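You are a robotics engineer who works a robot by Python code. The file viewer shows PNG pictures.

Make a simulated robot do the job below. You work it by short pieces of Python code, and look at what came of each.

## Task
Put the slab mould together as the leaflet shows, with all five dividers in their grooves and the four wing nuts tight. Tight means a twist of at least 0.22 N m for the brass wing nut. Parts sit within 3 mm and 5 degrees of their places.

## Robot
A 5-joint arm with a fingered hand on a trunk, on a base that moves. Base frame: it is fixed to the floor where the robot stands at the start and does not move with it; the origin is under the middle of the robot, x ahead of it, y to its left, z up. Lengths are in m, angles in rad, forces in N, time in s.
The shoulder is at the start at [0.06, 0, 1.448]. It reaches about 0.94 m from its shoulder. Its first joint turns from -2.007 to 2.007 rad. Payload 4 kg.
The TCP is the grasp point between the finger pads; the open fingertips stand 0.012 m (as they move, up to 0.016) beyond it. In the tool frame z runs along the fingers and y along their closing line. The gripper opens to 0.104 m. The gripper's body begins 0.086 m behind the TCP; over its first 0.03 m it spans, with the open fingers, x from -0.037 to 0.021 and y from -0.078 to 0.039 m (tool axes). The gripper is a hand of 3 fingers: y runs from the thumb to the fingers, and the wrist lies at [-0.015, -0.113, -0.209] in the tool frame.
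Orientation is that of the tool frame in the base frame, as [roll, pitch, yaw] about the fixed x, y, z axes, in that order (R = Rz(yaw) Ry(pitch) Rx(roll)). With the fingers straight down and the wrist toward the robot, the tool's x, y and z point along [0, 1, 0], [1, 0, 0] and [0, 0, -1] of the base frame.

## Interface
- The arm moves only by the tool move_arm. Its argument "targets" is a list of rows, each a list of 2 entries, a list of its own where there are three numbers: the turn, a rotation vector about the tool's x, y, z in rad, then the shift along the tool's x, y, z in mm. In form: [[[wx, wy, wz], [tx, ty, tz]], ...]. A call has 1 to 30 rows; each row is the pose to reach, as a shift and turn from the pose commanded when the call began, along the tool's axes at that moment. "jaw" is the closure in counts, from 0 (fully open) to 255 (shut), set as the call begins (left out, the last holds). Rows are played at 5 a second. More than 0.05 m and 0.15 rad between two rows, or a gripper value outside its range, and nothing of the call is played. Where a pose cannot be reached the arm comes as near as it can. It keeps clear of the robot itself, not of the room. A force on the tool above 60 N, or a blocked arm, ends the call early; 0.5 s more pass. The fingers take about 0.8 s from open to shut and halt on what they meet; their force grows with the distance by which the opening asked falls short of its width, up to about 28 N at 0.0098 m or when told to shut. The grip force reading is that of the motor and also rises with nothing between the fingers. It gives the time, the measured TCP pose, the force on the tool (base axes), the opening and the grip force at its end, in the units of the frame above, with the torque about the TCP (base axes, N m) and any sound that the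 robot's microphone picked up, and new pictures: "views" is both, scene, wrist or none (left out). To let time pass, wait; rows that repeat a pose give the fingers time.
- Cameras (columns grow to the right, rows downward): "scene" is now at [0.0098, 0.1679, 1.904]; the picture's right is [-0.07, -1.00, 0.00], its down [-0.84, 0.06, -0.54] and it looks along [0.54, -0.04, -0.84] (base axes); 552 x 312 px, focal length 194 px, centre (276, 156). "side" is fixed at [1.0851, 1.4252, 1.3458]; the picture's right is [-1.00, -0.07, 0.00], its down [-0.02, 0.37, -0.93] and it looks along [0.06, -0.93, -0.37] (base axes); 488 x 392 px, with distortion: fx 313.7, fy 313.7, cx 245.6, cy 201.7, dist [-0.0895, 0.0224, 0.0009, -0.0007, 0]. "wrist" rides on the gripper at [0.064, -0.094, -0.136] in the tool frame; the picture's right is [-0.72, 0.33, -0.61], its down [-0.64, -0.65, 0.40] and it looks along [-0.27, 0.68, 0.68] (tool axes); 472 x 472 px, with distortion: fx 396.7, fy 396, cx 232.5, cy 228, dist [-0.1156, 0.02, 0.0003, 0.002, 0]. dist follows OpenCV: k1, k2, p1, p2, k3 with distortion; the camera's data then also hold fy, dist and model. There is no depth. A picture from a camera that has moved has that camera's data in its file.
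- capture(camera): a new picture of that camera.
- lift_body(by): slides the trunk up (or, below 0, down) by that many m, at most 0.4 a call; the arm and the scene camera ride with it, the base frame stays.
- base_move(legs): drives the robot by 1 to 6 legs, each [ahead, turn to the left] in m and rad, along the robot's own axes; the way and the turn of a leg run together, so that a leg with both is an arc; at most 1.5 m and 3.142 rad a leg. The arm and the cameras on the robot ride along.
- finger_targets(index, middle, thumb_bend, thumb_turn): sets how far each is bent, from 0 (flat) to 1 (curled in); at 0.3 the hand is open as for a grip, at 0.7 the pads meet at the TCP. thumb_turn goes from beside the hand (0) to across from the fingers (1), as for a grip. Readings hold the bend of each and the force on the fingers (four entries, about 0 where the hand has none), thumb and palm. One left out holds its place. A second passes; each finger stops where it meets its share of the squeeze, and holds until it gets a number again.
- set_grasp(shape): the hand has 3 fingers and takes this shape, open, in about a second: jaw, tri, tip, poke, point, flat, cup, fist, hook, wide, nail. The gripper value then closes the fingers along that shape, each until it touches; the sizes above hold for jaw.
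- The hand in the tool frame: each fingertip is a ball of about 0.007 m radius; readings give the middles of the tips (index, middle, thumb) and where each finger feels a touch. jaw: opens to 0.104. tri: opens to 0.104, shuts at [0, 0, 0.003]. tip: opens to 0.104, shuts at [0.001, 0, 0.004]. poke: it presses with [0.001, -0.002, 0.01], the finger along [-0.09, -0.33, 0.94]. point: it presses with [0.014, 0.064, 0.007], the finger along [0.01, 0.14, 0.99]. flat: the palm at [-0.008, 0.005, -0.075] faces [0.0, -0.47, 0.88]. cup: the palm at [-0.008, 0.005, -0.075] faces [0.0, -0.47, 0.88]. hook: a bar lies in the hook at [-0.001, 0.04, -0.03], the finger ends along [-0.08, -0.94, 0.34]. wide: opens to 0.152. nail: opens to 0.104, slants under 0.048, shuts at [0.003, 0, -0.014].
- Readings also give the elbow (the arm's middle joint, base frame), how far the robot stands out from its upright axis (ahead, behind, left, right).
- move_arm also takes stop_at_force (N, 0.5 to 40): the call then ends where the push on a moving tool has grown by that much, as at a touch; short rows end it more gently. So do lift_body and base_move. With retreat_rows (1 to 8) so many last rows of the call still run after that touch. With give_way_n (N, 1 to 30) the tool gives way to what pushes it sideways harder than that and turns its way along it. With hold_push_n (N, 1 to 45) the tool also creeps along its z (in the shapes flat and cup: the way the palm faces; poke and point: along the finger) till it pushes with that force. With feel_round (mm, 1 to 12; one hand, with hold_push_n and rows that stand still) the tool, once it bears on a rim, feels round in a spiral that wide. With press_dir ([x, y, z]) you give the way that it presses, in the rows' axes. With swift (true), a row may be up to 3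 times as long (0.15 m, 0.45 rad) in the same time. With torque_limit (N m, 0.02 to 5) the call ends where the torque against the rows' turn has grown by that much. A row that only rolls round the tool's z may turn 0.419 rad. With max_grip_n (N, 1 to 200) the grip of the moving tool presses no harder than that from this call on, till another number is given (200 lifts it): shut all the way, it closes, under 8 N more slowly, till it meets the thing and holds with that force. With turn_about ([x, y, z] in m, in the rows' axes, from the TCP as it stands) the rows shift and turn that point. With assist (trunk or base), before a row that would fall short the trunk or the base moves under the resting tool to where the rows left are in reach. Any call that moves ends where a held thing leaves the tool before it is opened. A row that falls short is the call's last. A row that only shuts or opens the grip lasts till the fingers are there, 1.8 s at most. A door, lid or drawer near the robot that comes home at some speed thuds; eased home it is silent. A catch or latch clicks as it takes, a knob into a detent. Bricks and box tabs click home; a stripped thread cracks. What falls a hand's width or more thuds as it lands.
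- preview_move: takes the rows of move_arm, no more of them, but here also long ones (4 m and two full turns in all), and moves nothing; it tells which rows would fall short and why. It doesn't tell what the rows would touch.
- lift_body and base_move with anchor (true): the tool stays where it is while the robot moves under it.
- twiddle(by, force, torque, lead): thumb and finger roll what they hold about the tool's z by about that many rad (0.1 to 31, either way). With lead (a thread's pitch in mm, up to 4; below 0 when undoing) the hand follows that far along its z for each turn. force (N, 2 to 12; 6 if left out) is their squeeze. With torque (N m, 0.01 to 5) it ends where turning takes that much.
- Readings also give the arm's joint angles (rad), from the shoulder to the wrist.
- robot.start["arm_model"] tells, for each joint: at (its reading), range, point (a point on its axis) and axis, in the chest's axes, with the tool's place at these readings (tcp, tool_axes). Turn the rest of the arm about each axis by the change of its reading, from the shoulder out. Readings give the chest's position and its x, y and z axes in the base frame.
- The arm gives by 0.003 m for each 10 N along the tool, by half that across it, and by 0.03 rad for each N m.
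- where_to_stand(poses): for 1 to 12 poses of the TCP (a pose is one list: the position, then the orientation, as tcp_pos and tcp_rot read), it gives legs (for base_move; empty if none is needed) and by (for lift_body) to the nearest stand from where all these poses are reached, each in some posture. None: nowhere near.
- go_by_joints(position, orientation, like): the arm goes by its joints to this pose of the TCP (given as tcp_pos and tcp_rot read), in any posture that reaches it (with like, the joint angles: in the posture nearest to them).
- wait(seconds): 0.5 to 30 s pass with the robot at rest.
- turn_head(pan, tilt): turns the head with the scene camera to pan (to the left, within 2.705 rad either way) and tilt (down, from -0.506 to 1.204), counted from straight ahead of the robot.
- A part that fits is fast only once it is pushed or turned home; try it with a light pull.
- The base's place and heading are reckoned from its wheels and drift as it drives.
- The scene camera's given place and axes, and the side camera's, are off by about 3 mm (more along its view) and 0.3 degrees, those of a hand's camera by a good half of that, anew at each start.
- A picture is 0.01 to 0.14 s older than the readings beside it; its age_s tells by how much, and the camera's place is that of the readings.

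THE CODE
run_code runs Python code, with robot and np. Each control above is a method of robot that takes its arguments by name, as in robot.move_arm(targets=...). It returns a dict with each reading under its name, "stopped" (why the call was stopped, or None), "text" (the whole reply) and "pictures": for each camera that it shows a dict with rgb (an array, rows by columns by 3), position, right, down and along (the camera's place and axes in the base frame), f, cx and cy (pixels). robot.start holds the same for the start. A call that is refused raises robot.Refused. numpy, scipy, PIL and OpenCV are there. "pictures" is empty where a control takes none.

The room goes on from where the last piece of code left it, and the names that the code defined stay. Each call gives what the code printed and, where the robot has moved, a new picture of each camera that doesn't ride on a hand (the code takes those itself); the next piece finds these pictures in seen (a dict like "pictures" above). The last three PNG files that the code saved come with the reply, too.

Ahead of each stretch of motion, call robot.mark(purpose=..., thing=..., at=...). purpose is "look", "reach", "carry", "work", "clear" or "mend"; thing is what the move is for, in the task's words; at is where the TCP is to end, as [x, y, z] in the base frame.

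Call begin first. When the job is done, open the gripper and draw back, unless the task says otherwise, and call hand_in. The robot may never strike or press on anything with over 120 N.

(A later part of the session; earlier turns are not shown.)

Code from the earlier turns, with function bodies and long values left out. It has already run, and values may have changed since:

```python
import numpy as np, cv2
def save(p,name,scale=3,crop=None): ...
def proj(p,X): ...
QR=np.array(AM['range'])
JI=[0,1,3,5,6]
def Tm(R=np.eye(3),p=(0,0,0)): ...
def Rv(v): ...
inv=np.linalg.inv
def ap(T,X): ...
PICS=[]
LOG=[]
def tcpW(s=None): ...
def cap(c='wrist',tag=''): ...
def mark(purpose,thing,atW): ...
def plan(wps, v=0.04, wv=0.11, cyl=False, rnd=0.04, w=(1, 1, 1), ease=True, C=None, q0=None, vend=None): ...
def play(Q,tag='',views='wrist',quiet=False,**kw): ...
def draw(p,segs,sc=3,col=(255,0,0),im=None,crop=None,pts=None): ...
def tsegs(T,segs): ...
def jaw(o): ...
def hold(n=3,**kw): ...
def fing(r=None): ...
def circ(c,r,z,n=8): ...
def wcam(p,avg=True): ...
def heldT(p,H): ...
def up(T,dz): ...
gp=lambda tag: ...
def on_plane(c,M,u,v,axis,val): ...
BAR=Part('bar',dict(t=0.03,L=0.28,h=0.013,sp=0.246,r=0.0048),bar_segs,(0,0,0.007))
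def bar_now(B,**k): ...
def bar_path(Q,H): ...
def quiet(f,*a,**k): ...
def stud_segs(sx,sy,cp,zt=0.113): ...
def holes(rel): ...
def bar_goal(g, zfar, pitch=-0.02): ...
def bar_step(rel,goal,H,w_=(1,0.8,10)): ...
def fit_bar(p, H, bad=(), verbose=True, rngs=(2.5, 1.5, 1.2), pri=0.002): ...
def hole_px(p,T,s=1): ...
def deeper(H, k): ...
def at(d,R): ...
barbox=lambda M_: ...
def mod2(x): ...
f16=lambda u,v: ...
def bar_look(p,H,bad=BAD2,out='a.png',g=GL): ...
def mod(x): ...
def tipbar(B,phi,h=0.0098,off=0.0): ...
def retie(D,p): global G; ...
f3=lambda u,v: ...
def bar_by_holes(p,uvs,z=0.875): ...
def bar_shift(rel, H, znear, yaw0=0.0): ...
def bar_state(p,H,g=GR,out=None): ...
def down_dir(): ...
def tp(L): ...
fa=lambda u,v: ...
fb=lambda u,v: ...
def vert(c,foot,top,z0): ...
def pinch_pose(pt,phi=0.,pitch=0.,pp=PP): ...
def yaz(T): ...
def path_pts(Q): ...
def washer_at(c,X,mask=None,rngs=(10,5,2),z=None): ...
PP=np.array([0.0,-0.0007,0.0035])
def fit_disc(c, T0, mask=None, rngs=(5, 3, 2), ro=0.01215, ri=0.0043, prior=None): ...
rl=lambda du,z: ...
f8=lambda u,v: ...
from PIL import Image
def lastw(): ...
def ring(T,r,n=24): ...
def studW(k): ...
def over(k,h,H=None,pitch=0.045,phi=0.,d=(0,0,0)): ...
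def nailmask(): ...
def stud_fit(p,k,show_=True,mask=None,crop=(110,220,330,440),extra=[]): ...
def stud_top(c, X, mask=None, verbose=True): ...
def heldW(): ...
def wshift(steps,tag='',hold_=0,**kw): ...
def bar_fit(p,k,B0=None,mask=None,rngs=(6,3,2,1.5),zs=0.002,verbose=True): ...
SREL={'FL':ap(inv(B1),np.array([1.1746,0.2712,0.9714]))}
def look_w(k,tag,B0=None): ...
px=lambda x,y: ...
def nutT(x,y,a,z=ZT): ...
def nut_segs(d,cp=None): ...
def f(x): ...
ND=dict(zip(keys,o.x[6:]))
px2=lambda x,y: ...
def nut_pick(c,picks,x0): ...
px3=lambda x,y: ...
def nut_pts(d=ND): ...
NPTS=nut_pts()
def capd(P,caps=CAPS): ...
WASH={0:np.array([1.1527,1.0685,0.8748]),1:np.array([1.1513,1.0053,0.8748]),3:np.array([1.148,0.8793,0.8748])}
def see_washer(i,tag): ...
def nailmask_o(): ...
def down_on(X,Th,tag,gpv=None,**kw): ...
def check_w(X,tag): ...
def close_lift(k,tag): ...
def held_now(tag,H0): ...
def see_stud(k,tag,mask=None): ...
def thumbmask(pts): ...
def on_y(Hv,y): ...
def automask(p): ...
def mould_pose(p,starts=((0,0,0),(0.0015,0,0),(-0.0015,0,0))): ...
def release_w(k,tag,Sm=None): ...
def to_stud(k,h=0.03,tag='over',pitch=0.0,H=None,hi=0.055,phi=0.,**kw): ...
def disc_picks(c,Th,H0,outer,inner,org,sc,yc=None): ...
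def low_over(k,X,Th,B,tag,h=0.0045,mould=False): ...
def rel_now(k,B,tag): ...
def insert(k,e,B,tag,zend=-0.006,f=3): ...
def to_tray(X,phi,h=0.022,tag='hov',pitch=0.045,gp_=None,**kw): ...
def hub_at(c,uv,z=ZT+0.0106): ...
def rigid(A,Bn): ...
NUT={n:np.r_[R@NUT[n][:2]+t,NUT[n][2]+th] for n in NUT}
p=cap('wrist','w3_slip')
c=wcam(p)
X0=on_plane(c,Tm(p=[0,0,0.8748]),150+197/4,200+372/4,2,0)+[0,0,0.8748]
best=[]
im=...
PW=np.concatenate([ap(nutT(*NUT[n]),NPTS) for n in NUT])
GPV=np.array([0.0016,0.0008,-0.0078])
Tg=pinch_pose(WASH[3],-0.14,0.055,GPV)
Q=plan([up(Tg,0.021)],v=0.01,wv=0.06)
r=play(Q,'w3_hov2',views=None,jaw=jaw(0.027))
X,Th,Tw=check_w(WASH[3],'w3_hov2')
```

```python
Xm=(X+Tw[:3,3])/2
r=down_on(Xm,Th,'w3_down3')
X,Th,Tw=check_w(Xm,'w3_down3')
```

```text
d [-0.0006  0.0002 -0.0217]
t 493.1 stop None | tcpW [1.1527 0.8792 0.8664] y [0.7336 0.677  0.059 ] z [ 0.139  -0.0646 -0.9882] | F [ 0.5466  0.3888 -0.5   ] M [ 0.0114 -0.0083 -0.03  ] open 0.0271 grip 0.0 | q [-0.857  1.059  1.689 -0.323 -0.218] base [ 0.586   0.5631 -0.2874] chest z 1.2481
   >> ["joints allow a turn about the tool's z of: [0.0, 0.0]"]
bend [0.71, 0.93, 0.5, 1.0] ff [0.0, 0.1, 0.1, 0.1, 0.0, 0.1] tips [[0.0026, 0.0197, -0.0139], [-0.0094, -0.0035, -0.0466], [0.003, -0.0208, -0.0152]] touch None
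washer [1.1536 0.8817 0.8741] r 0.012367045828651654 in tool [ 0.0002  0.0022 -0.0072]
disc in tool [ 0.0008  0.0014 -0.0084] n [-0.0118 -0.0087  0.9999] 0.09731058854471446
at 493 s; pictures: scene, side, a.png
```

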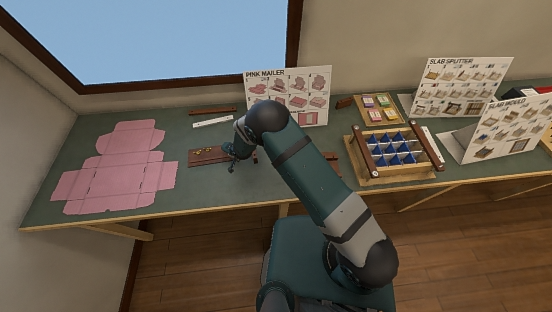

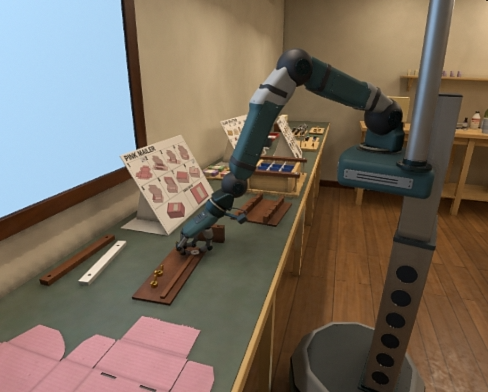

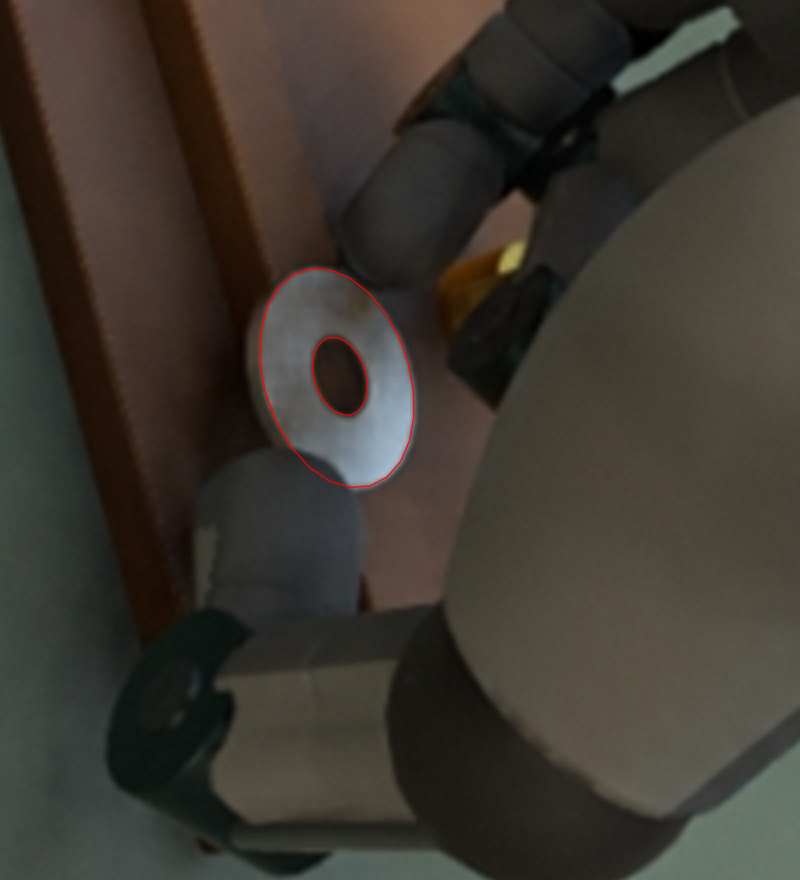

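```python
r=hold(6,tag='w3_grip3',jaw=255,max_grip_n=5,views=None);fing(r)
Hh=held_now('w3_grip3',inv(Th)@Tw)
```

```text
t 494.9 stop None | tcpW [1.1529 0.8795 0.8668] y [0.7336 0.677  0.059 ] z [ 0.139  -0.0646 -0.9882] | F [0.7044 1.3243 1.9   ] M [-0.0077  0.0494 -0.01  ] open 0.0178 grip 3.4 | q [-0.857  1.058  1.689 -0.321 -0.218] base [ 0.586   0.5631 -0.2874] chest z 1.2481
   >> ['mean force: [0.46, 0.32, 1.04]', 'touch: [[0.0034, 0.0107, -0.0092], -, [0.0031, -0.0115, -0.0126]]', "joints allow a turn about the tool's z of: [0.0, 0.0]"]
bend [0.73, 0.97, 0.5, 1.0] ff [3.0, 0.1, 0.0, 0.1, 2.1, 0.0] tips [[0.003, 0.0162, -0.0134], [-0.0089, -0.0032, -0.0529], [0.0019, -0.0175, -0.0148]] touch [[0.0034, 0.0107, -0.0092], None, [0.0031, -0.0115, -0.0126]]
disc in tool [ 0.0012  0.0004 -0.0078] n tool [-0.1378  0.0417 -0.9896] 0.12124979538377309
at 495 s; pictures: scene, side, a.png
```

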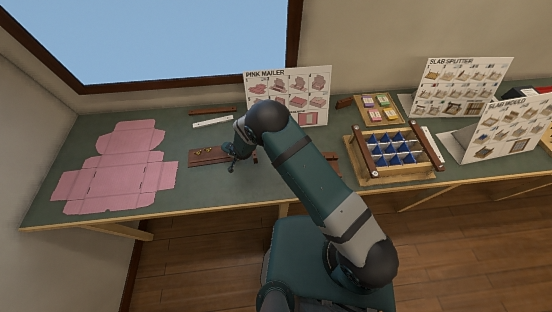

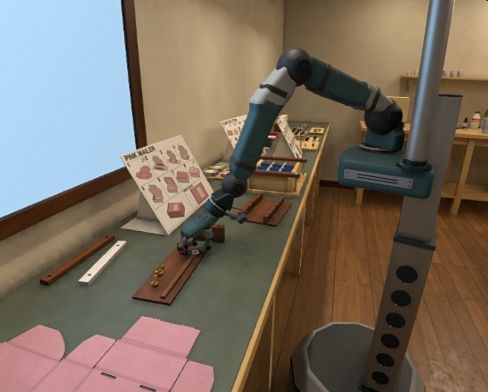

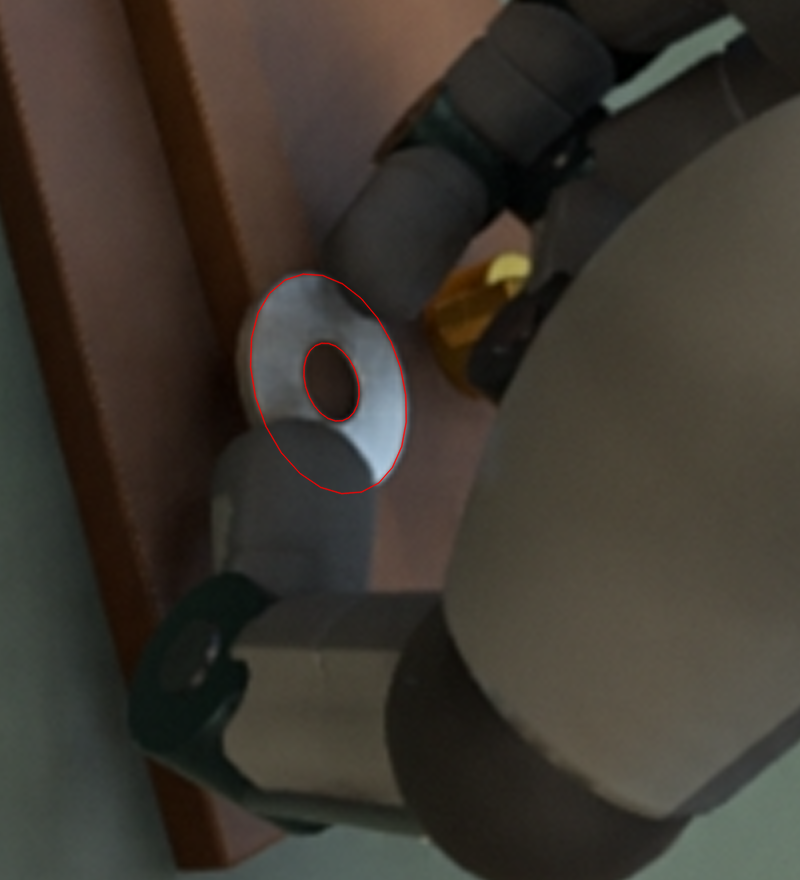

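```python
mark('carry','washer',over('NR',-0.007)[:3,3])
r=wshift([((0,0,0.004),2),((0,0,0.009),1),((0,0,0.015),1)],'w3_lift3',views=None);fing(r)
Hh=held_now('w3_lift3',Hh@Tm(p=[0,0,-0.002]))
```

```text
t 496.1 stop None | tcpW [1.1543 0.88   0.8817] y [0.7336 0.677  0.059 ] z [ 0.139  -0.0646 -0.9882] | F [-0.0064 -0.6082  0.2   ] M [-0.0228  0.0167 -0.05  ] open 0.0164 grip 2.8 | q [-0.857  1.023  1.705 -0.302 -0.218] base [ 0.586   0.5631 -0.2874] chest z 1.2481
   >> ['touch: [[0.0012, 0.0093, -0.0092], -, [0.004, -0.0118, -0.0087]]', "joints allow a turn about the tool's z of: [0.0, 0.0]"]
bend [0.73, 0.97, 0.5, 1.0] ff [2.9, 0.0, 0.0, 0.0, 4.2, 0.0] tips [[0.0031, 0.0152, -0.0127], [-0.0089, -0.0032, -0.0529], [0.0019, -0.0175, -0.0148]] touch [[0.0012, 0.0093, -0.0092], None, [0.004, -0.0118, -0.0087]]
disc in tool [ 0.0014 -0.0002 -0.0063] n tool [-0.0441 -0.0345 -0.9985] 0.1598148233762503
at 496 s; pictures: scene, side, a.png
```

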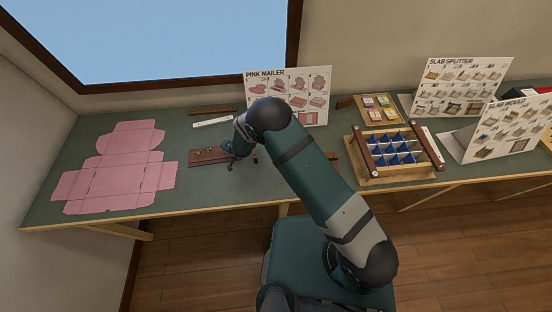

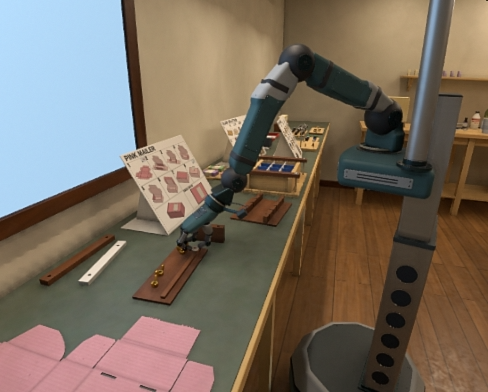

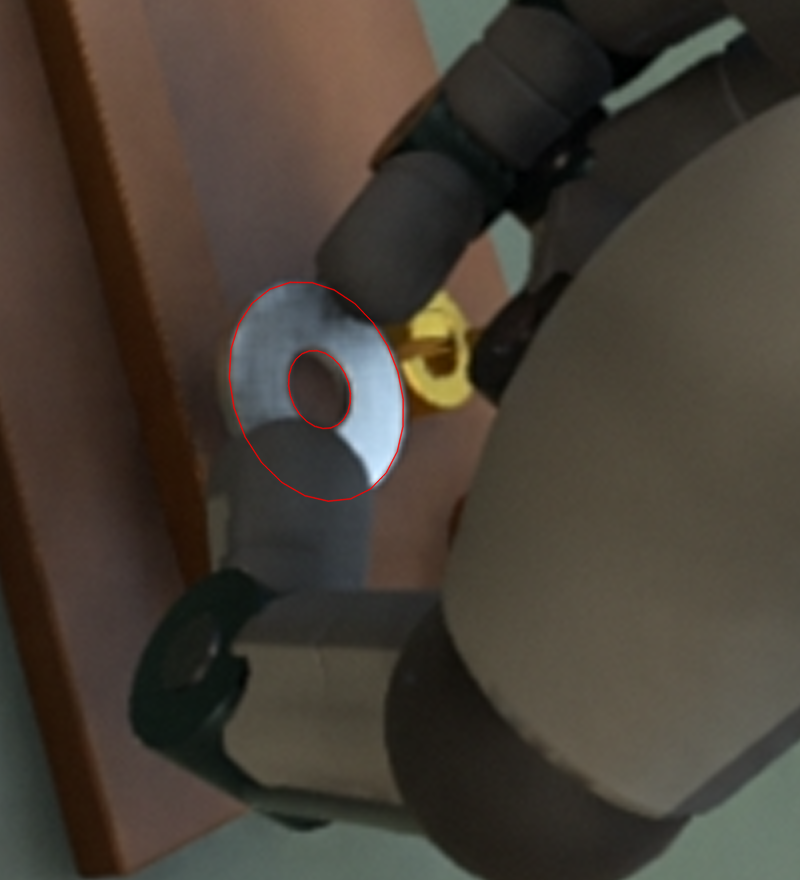

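```python
HW=on_y(Hh[:3,3],-0.0018);print(HW)
r=to_stud('NR',h=0.032,tag='w3_over',pitch=0.0,phi=-0.03,hi=0.05,views=None);fing(r)
Hh=held_now('w3_over0',Hh)
B,X=see_stud('NR','w3_over');Th=heldT(lastw(),np.eye(4))
print('held-stud',heldW()-X)
```

```text
[ 0.0025 -0.0018 -0.0084]
Traceback (most recent call last):
  File "code308", line 2, in <module>
    r=to_stud('NR',h=0.032,tag='w3_over',pitch=0.0,phi=-0.03,hi=0.05,views=None);fing(r)
  File "code287", line 7, in to_stud
    Q=plan(wps,v=0.04,rnd=0.06);P=path_pts(Q);print(len(Q),'z over block',P[(P[:,1]>0.68)&(P[:,1]<0.84)][:,2].min(),'J4',min(q[3] for q in Q),max(q[3] for q in Q))
  File "code8", line 53, in plan
    if e>1e-3 or np.any(qq[JI]<QR[JI,0]-2e-3) or np.any(qq[JI]>QR[JI,1]+2e-3): raise Exception('path leaves the range %s %s'%(e,qq))
                                                                               ^^^^^^^^^^^^^^^^^^^^^^^^^^^^^^^^^^^^^^^^^^^^^^^^^^^^^
Exception: path leaves the range 3.2941687131801835e-12 [ 0.0649  0.2981  0.      2.5695  0.     -0.3215 -0.0521]
at 496 s; pictures: none, as the robot has not moved
```

```python
def to_stud(k,h=0.03,tag='over',pitch=0.0,H=None,hi=0.055,phi=0.,zc=1.02,**kw):
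    H=HW if H is None else H;P0=ap(tcpW(),H);S=studW(k);F_=k[0]=='F'
    wps=[pinch_pose((P0[0],P0[1]-0.008,0.965),phi,pitch,H),pinch_pose((1.14 if F_ else 1.10,0.70,zc),phi,pitch,H),pinch_pose((1.16 if F_ else 1.03,0.42,zc+.005),phi,pitch,H)]
    if k[1]=='R': wps+=[pinch_pose((1.175 if F_ else 0.945,0.25 if F_ else 0.22,zc-0.005),phi,pitch,H)]
    wps+=[over(k,hi,H,pitch,phi),over(k,h,H,pitch,phi)]
    Q=plan(wps,v=0.04,rnd=0.06);P=path_pts(Q);print(len(Q),'z over block',P[(P[:,1]>0.68)&(P[:,1]<0.84)][:,2].min(),'J4',min(q[3] for q in Q),max(q[3] for q in Q))
    return play(Q,tag,**kw)
r=to_stud('NR',h=0.032,tag='w3_over',pitch=0.0,phi=-0.03,hi=0.048,views=None);fing(r)
Hh=held_now('w3_over0',Hh)
B,X=see_stud('NR','w3_over');Th=heldT(lastw(),np.eye(4))
print('held-stud',heldW()-X)
```

```text
29 z over block 0.9677151500339956 J4 1.705 2.49170785626576
t 502.2 stop None | tcpW [ 0.9178 -0.0137  0.9941] y [ 0.4623 -0.8867 -0.0006] z [-0.0313 -0.0157 -0.9994] | F [-0.0244  0.8059 -0.3   ] M [-0.0349 -0.0358  0.02  ] open 0.0145 grip 3.2 | q [ 0.846  0.778  1.709  0.009 -0.054] base [ 0.586   0.5631 -0.2874] chest z 1.2481
   >> ['touch: [[0.0019, 0.0109, -0.0078], -, [-0.0008, -0.0113, -0.0061]]', "joints allow a turn about the tool's z of: [0.0, 0.0]"]
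bend [0.73, 0.97, 0.5, 1.0] ff [9.0, 0.0, 0.1, 0.1, 3.6, 0.0] tips [[0.0034, 0.0141, -0.0132], [-0.0087, -0.0026, -0.0544], [0.0026, -0.0172, -0.0135]] touch [[0.0019, 0.0109, -0.0078], None, [-0.0008, -0.0113, -0.0061]]
disc in tool [ 0.0017  0.0003 -0.0057] n tool [ 0.1384 -0.0544 -0.9889] 0.22328549154540175
n [366] median |res| 0.07 px x=-0.0002(0.0001) y=0.0013(0.0001) z=-0.0005(0.0002) rz=-0.0031(0.0003)
stud [ 0.9223 -0.0093  0.9704] n 27 res 0.26 grow 0.01
disc [ 0.9223 -0.0099  0.9704]
rel [-0.0015 -0.1234  0.025 ]
held-stud [-0.003  -0.0022  0.0329]
at 502 s; pictures: scene, side, a.png, b.png
```

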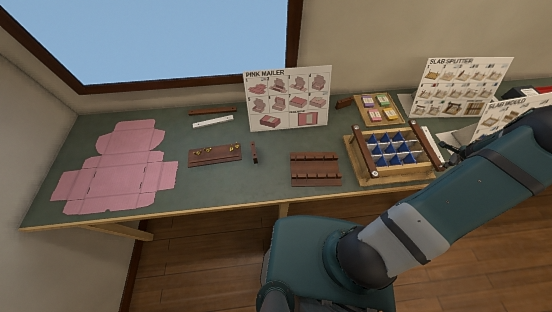

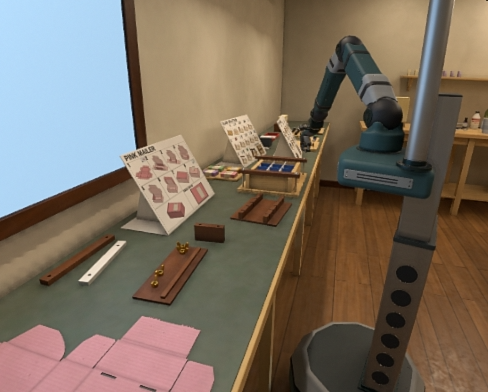

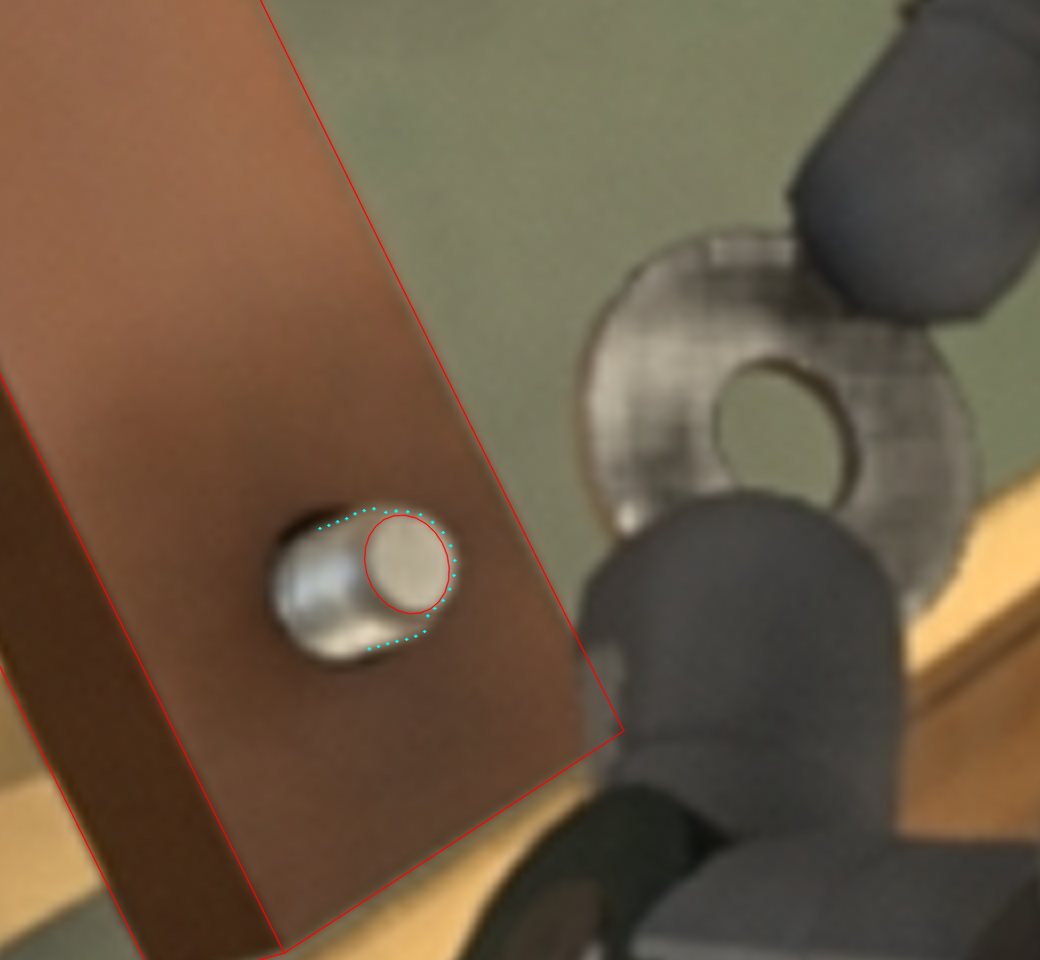

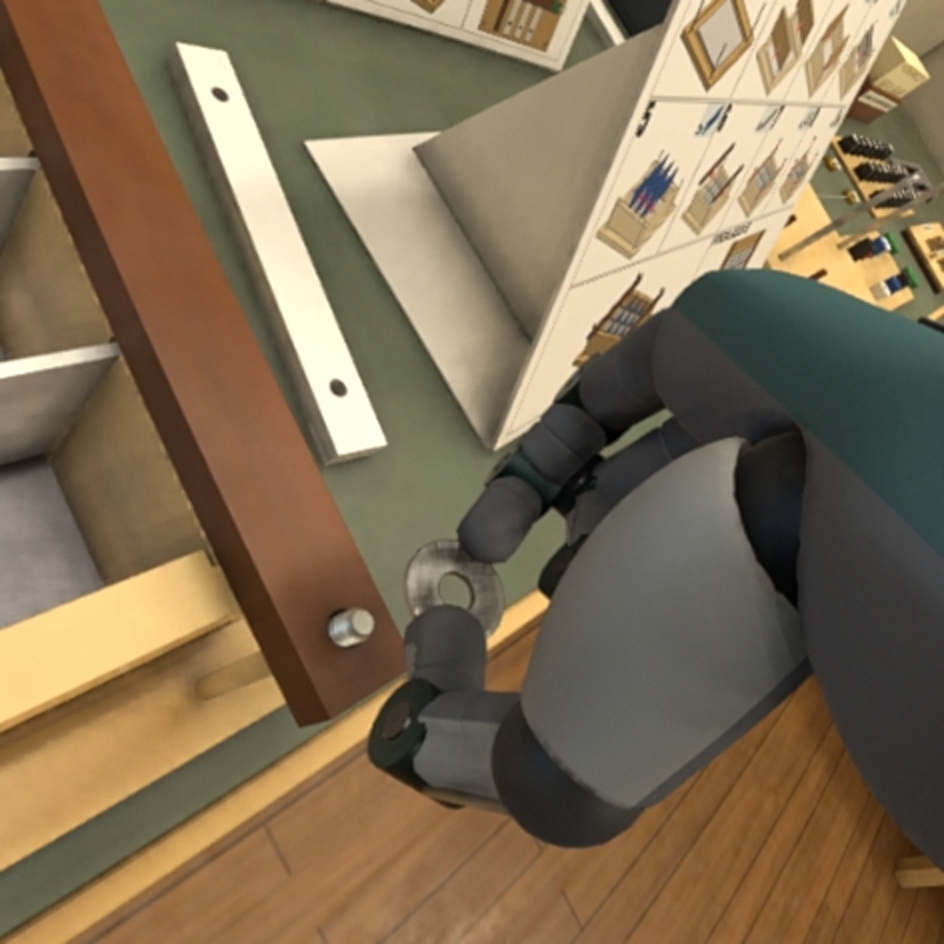

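```python
p=gp('w3_over');c=wcam(p);u0=proj(c,X)[0].astype(int);org=np.array([u0[0]-50,u0[1]-70])
Hp=disc_picks(c,Th,Hh,[(740,232),(680,245),(625,290),(592,360),(590,440),(618,530),(935,335),(968,410),(978,480),(960,560),(918,615)],[(714,420),(730,375),(775,357),(830,385),(858,450),(848,505),(728,480)],org,8,-0.0015)
print('normal W',Th[:3,:3]@Hp[:3,2])
HW=on_y(Hp[:3,3],-0.0017);print(HW)
Xs=np.array([0.9223,-0.0096,0.9704]);SREL['NR']=ap(inv(B),Xs)
e=low_over('NR',Xs,Th,B,'w3_low',h=0.0055)
```

```text
[ 0.0031 -0.0013 -0.0078] [ 0.1021 -0.0968 -0.9901] 0.33374556589842835
normal W [0.0753 0.1479 0.9861]
[ 0.0034 -0.0017 -0.0084]
d [ 0.0022  0.0016 -0.0274]
t 503.2 stop None | tcpW [ 0.9183 -0.0116  0.9679] y [ 0.4633 -0.8862  0.0016] z [-0.0285 -0.0167 -0.9995] | F [ 1.0869  0.1694 -0.2   ] M [ 0.0031 -0.0198  0.03  ] open 0.0145 grip 2.8 | q [ 0.843  0.834  1.707 -0.045 -0.052] base [ 0.586   0.5631 -0.2874] chest z 1.2481
   >> ['touch: [[0.0015, 0.0109, -0.0077], -, [-0.001, -0.0109, -0.0071]]', "joints allow a turn about the tool's z of: [0.0, 0.0]"]
bend [0.73, 0.97, 0.5, 1.0] ff [9.0, 0.0, 0.1, 0.1, 3.7, 0.1] tips [[0.0034, 0.0141, -0.0132], [-0.0087, -0.0026, -0.0544], [0.0026, -0.0172, -0.0135]] touch [[0.0015, 0.0109, -0.0077], None, [-0.001, -0.0109, -0.0071]]
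n [337] median |res| 0.09 px x=0.0000(0.0030) y=0.0001(0.0001) z=0.0003(0.0002) rz=-0.0011(0.0003)
held-stud [-0.0019  0.0006  0.0054]
at 503 s; pictures: scene, side, a.png
```

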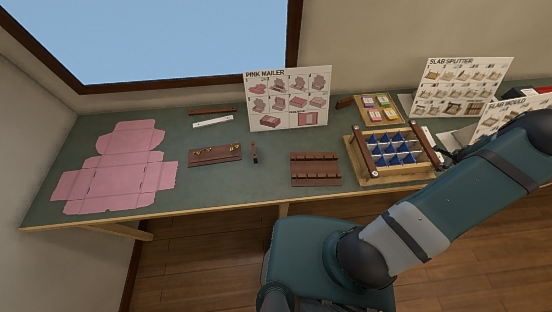

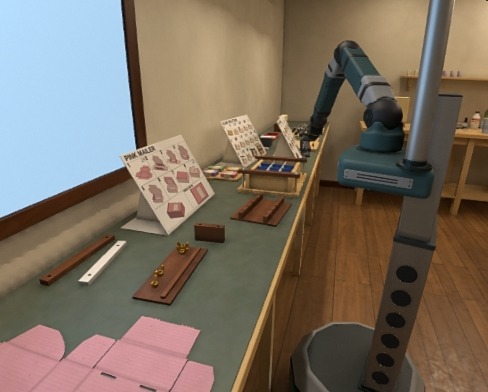

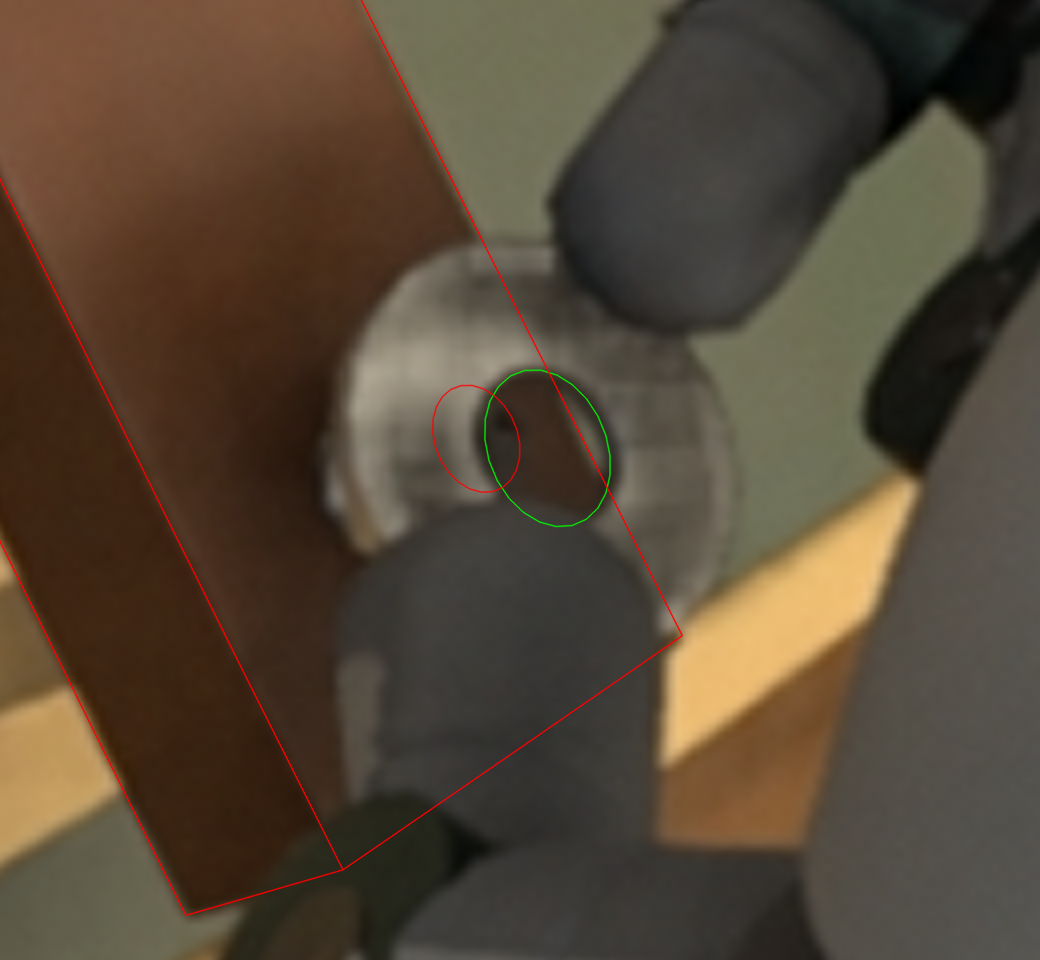

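```python
M1,_,_=mould_pose(gp('w3_over'));M2,it,Es=mould_pose(gp('w3_low'));Th=heldT(gp('w3_low'),np.eye(4))
Sm=ap(inv(M1),Xs);e2=ap(Th,HW)-ap(M2,Sm);print(Sm,'held-stud',e2)
c=wcam(gp('w3_low'));Bc=M2@inv(M1)@B
im=draw(c,circ(ap(M2,Sm),0.003,ap(M2,Sm)[2],24)+tsegs(Bc,BAR.segs(ap(inv(Bc),c['position']))),sc=8,crop=(160,250,290,370));Image.fromarray(im).save('a.png')
```

```text
mould: n [55, 0, 54, 0, 3] score 108 med 0.07 moved [ 0.0002  0.0046 -0.0018] [ 0.0011 -0.0077 -0.0003]
mould: n [71, 0, 69, 0, 4] score 137 med 0.08 moved [-0.0003  0.0052 -0.0021] [ 0.0011 -0.0061 -0.0005]
[-0.1229 -0.147   0.1143] held-stud [-0.0016  0.0002  0.0058]
at 503 s; pictures: a.png
```

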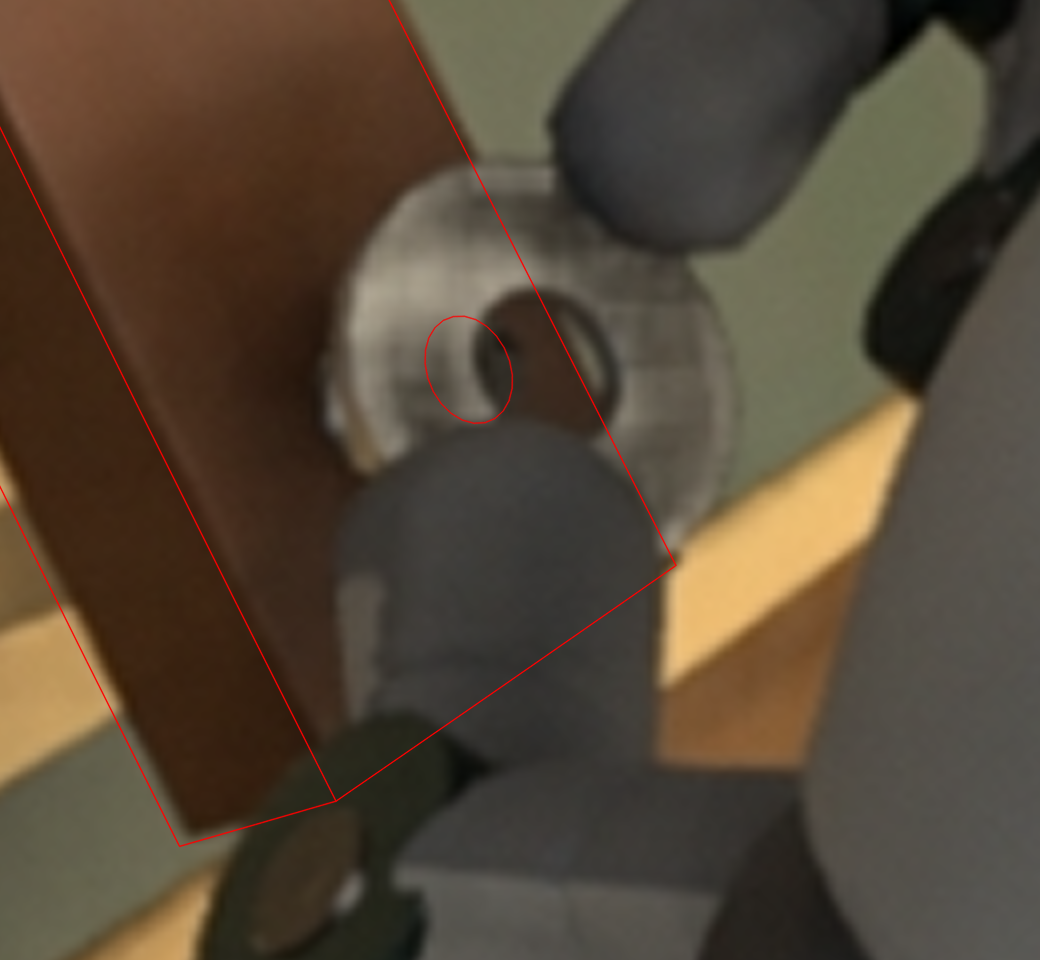

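```python
e=insert('NR',np.array([-0.0017,0.0005,0.0055]),B,'w3_on',zend=-0.0055)
```

```text
t 504.6 stop None | tcpW [ 0.9197 -0.0123  0.9578] y [ 0.4651 -0.8853  0.0026] z [-0.0262 -0.0167 -0.9995] | F [ 0.0616 -0.3952  2.1   ] M [ 0.0015 -0.0099 -0.01  ] open 0.0145 grip 2.8 | q [ 0.843  0.862  1.691 -0.059 -0.052] base [ 0.586   0.5631 -0.2874] chest z 1.2481
   >> ['touch: [[0.0009, 0.0108, -0.0098], -, [-0.0008, -0.011, -0.0076]]', "joints allow a turn about the tool's z of: [0.0, 0.0]"]
bend [0.73, 0.97, 0.5, 1.0] ff [13.0, 0.1, 0.0, 0.0, 4.6, 0.0] tips [[0.0034, 0.0141, -0.0132], [-0.0087, -0.0026, -0.0544], [0.0026, -0.0172, -0.0135]] touch [[0.0009, 0.0108, -0.0098], None, [-0.0008, -0.011, -0.0076]]
n [320] median |res| 0.10 px x=0.0000(0.0030) y=-0.0001(0.0001) z=0.0013(0.0002) rz=-0.0003(0.0004)
held-stud [ 0.0003 -0.0002 -0.0055]
at 505 s; pictures: scene, side, a.png
```

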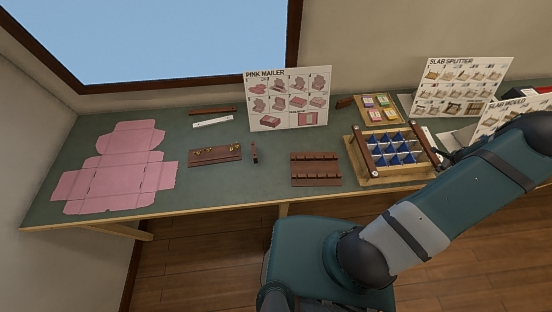

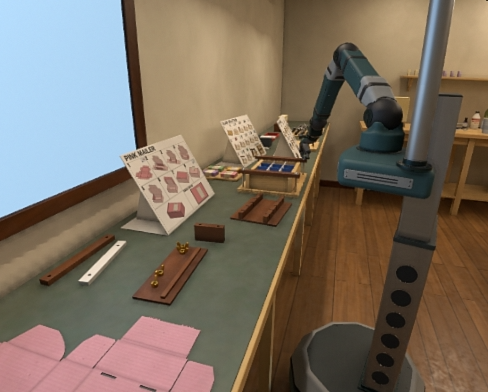

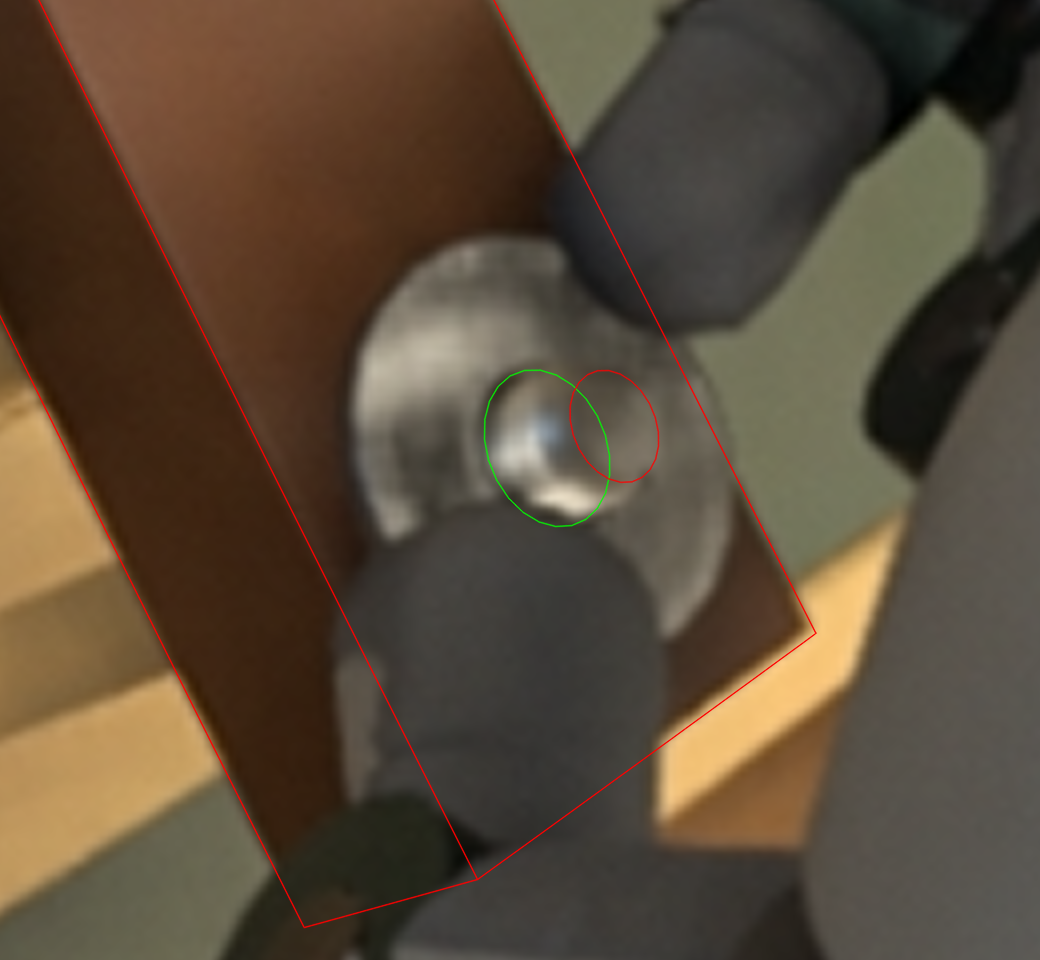

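```python
release_w('NR','w3_off')
```

```text
t 507.0 stop None | tcpW [ 0.9221 -0.0142  0.9906] y [ 0.465  -0.8853  0.0016] z [-0.0267 -0.0158 -0.9995] | F [ 0.2284 -0.1668 -0.7   ] M [-0.0457  0.0334  0.    ] open 0.0279 grip 0.0 | q [ 0.843  0.789  1.705  0.002 -0.052] base [ 0.586   0.5631 -0.2874] chest z 1.2481
   >> ["joints allow a turn about the tool's z of: [0.0, 0.0]"]
bend [0.71, 0.93, 0.5, 1.0] ff [0.1, 0.1, 0.1, 0.1, 0.0, 0.0] tips [[0.0017, 0.0207, -0.0135], [-0.0084, -0.0035, -0.0469], [0.002, -0.0219, -0.0155]] touch None
n [367] median |res| 0.07 px x=0.0015(0.0001) y=0.0017(0.0001) z=0.0002(0.0002) rz=-0.0063(0.0003)
washer-stud [-0.0006 -0.0017 -0.0082] normal [-0.0045  0.0075  1.    ] 0.08866630237135478
at 507 s; pictures: scene, side, a.png, b.png
```

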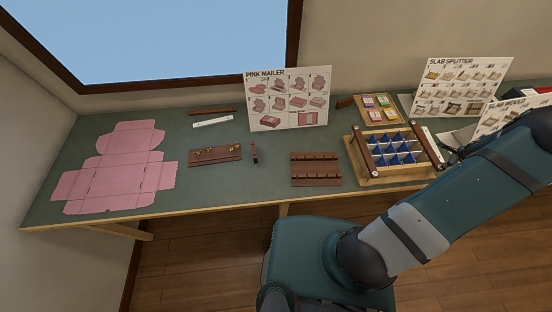

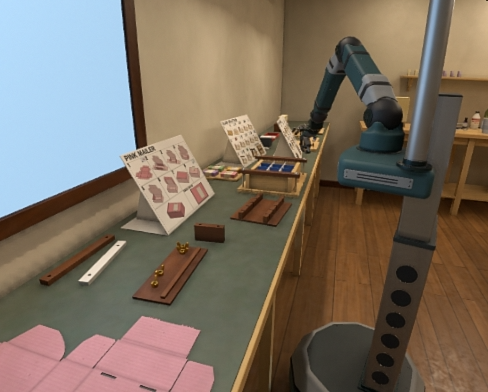

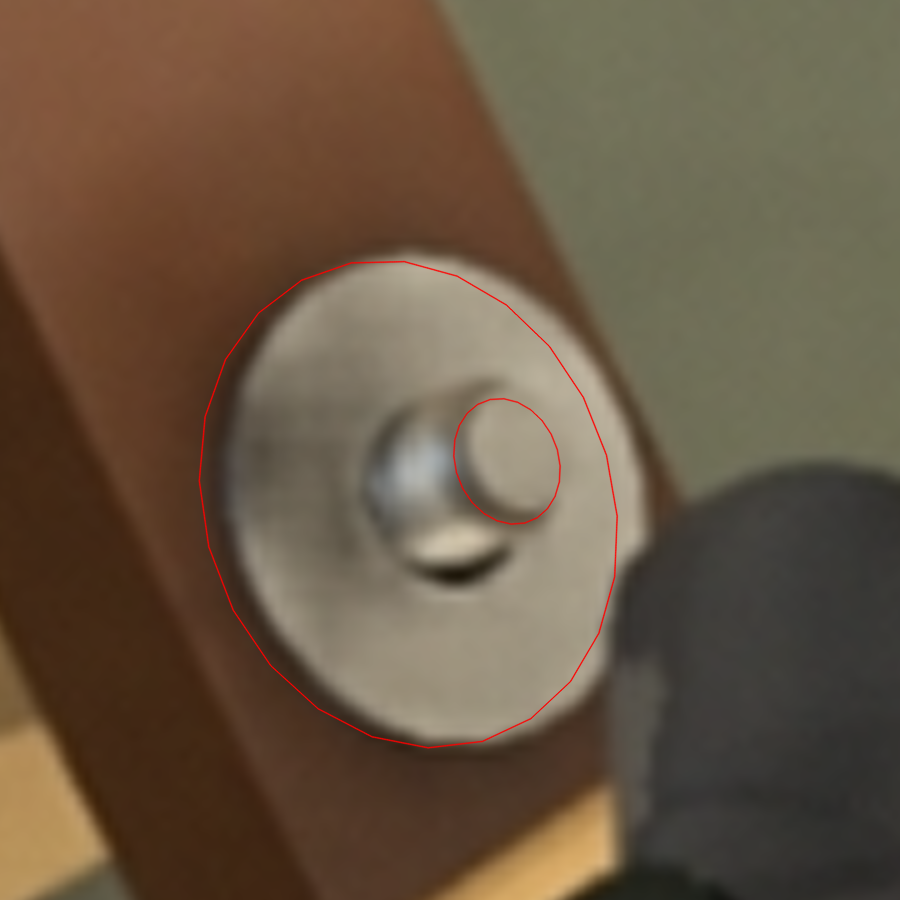

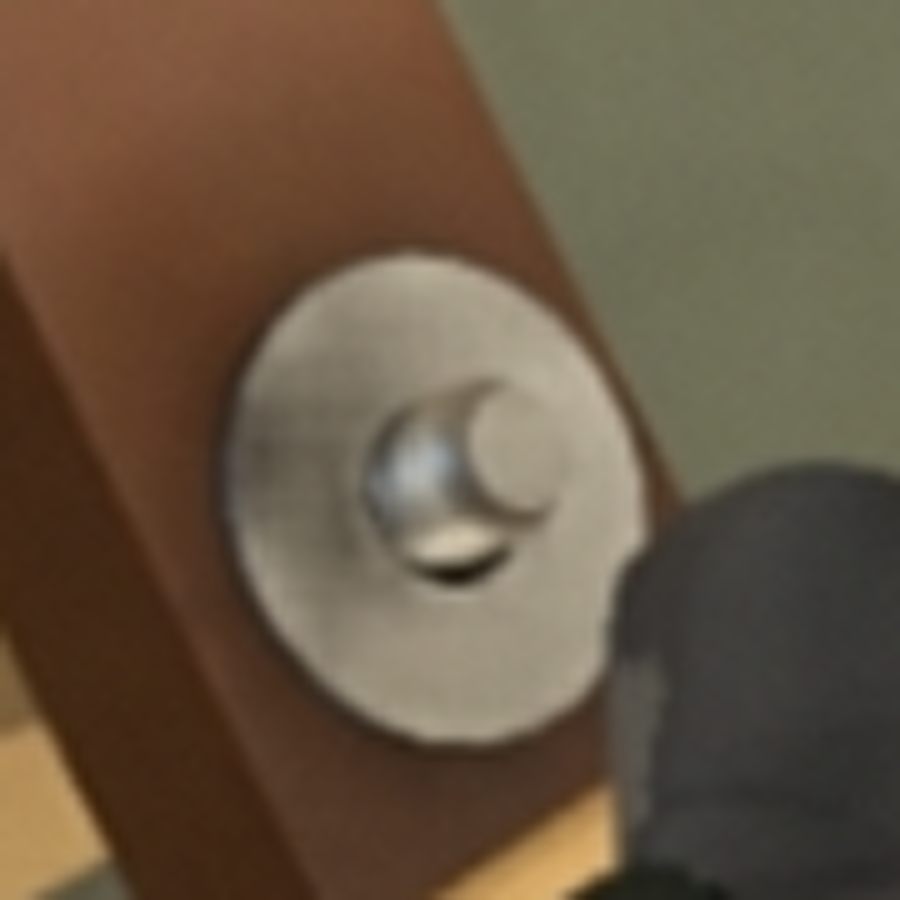

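```python
seenk=set()
for tag,s in LOG:
    if s.get('shape') in('tip','fingers') and 'fingertips' in s:
        k=(s['shape'],round(s['opening'],3))
        if k in seenk: continue
        seenk.add(k);print(tag,s['shape'],s['opening'],s['grip_force'],s['bend'],s['fingertips'],s.get('touch'))
print(PP,QR[JI]); print(robot.start['arm_model'])
save(PICS[201],'a.png',2);save(PICS[202],'b.png',2)
```

```text
ease fingers 0.0211 9.0 [0.6, 0.58, 0.62, 1.0] [[0.0051, 0.0197, 0.003], [-0.012, 0.0219, 0.0047], [0.0026, -0.0149, 0.0019]] [[0.0017, 0.0193, 0.0079], [-0.0106, 0.0177, 0.0041], [0.001, -0.0107, 0.0031]]
left stand fingers 0.0204 8.9 [0.61, 0.58, 0.62, 1.0] [[0.0051, 0.0197, 0.003], [-0.012, 0.0219, 0.0047], [0.0026, -0.0149, 0.0019]] [[0.0018, 0.0192, 0.0085], [-0.0114, 0.0183, 0.0035], [0.0005, -0.0097, 0.0034]]
tip tip 0.0989 0.1 [0.3, 0.9, 0.33, 0.98] [[0.0008, 0.0585, 0.0029], [-0.0089, -0.004, -0.0431], [0.0005, -0.0595, 0.0016]] None
to bar2 tip 0.049 0.0 [0.51, 0.93, 0.51, 1.0] [[-0.0001, 0.032, 0.0043], [-0.0087, -0.0044, -0.0466], [0.0007, -0.0328, 0.0033]] None
bar2 down tip 0.0484 0.1 [0.51, 0.93, 0.52, 1.0] [[-0.0001, 0.032, 0.0043], [-0.0087, -0.0044, -0.0466], [0.0003, -0.0316, 0.003]] [None, None, [-0.0059, -0.0345, 0.0108]]
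bar2 grip tip 0.024 7.5 [0.6, 0.94, 0.61, 1.0] [[0.0005, 0.0193, 0.0042], [-0.0091, -0.0031, -0.0493], [0.0, -0.0202, 0.0031]] [[0.0008, 0.015, 0.0038], None, [0.0009, -0.0171, 0.0053]]
bar2 lift tip 0.0251 14.1 [0.6, 1.0, 0.6, 1.0] [[0.0004, 0.0193, 0.0037], [-0.0087, -0.002, -0.0583], [-0.0002, -0.0203, 0.0034]] [[0.0005, 0.0151, 0.0037], None, [-0.0002, -0.0155, 0.0029]]
bar2 over tip 0.0256 14.3 [0.61, 1.0, 0.6, 1.0] [[0.0005, 0.0183, 0.0043], [-0.0087, -0.002, -0.0583], [0.0019, -0.0211, 0.0031]] [[0.0008, 0.015, 0.0043], None, [0.0012, -0.0147, 0.003]]
bar2 clear tip 0.0427 0.1 [0.53, 0.93, 0.54, 1.0] [[0.0002, 0.0286, 0.0044], [-0.009, -0.0038, -0.047], [0.0002, -0.029, 0.0028]] None
w2 hover tip 0.0332 0.1 [0.56, 0.93, 0.57, 1.0] [[-0.0007, 0.0232, 0.0039], [-0.009, -0.0038, -0.047], [-0.0001, -0.0248, 0.0031]] None
w2 down tip 0.0335 0.1 [0.56, 0.93, 0.57, 1.0] [[-0.0007, 0.0232, 0.0039], [-0.009, -0.0038, -0.047], [-0.0001, -0.0248, 0.0031]] [[0.0033, 0.0261, 0.0119], None, [-0.0011, -0.0273, 0.0116]]
w2 grip tip 0.0167 4.9 [0.65, 0.96, 0.63, 1.0] [[0.0016, 0.0123, 0.0041], [-0.0092, -0.0035, -0.0519], [0.0011, -0.0137, 0.0023]] [[0.003, 0.0112, 0.0074], None, [-0.0014, -0.0094, 0.0046]]
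w2 index back fingers 0.0146 1.7 [0.64, 0.96, 0.64, 1.0] [[0.0013, 0.0153, 0.0034], [-0.0081, -0.0036, -0.0514], [0.0009, -0.014, 0.0034]] [[0.0049, 0.015, 0.0105], None, [0.0005, -0.0118, 0.0058]]
w2 let go tip 0.0381 0.0 [0.55, 0.93, 0.55, 1.0] [[0.0, 0.0259, 0.0039], [-0.0077, -0.0041, -0.0484], [-0.0001, -0.0269, 0.0024]] None
[ 0.     -0.0007  0.0035] [[-1.9548  1.9548]
 [-0.3142  2.7053]
 [ 0.0349  2.5656]
 [-2.0071  2.0071]
 [-3.002   3.002 ]]
{'at': [0.58957, 1.17496, 0.0, 2.55743, -0.00017, -1.23657, 0.00855], 'range': [[-1.95477, 1.95477], [-0.31416, 2.70526], [0.0, 0.0], [0.03491, 2.56563], [0.0, 0.0], [-2.00713, 2.00713], [-3.00197, 3.00197]], 'point': [[0.06, 0.0, -0.0999], [0.06, 0.0, 0.0001], [0.138, -0.0522, 0.0393], [0.3322, -0.1821, 0.0964], [0.3055, -0.1642, -0.0186], [0.1938, -0.0896, -0.2189], [0.2288, -0.113, -0.2748]], 'axis': [[0.0, 0.0, -1.0], [0.5561, 0.8311, 0.0], [0.0, 0.0, 0.0], [0.5561, 0.8311, 0.0], [0.0, 0.0, 0.0], [0.5561, 0.8311, 0.0], [0.5002, -0.3346, -0.7986]], 'slides': [False, False, False, False, False, False, False], 'tcp': [0.2968, -0.1399, -0.4281], 'tool_axes': [[0.5617, 0.8273, 0.0052], [0.8273, -0.5618, 0.0], [0.0029, 0.0043, -1.0]]}
at 507 s; pictures: a.png, b.png
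```

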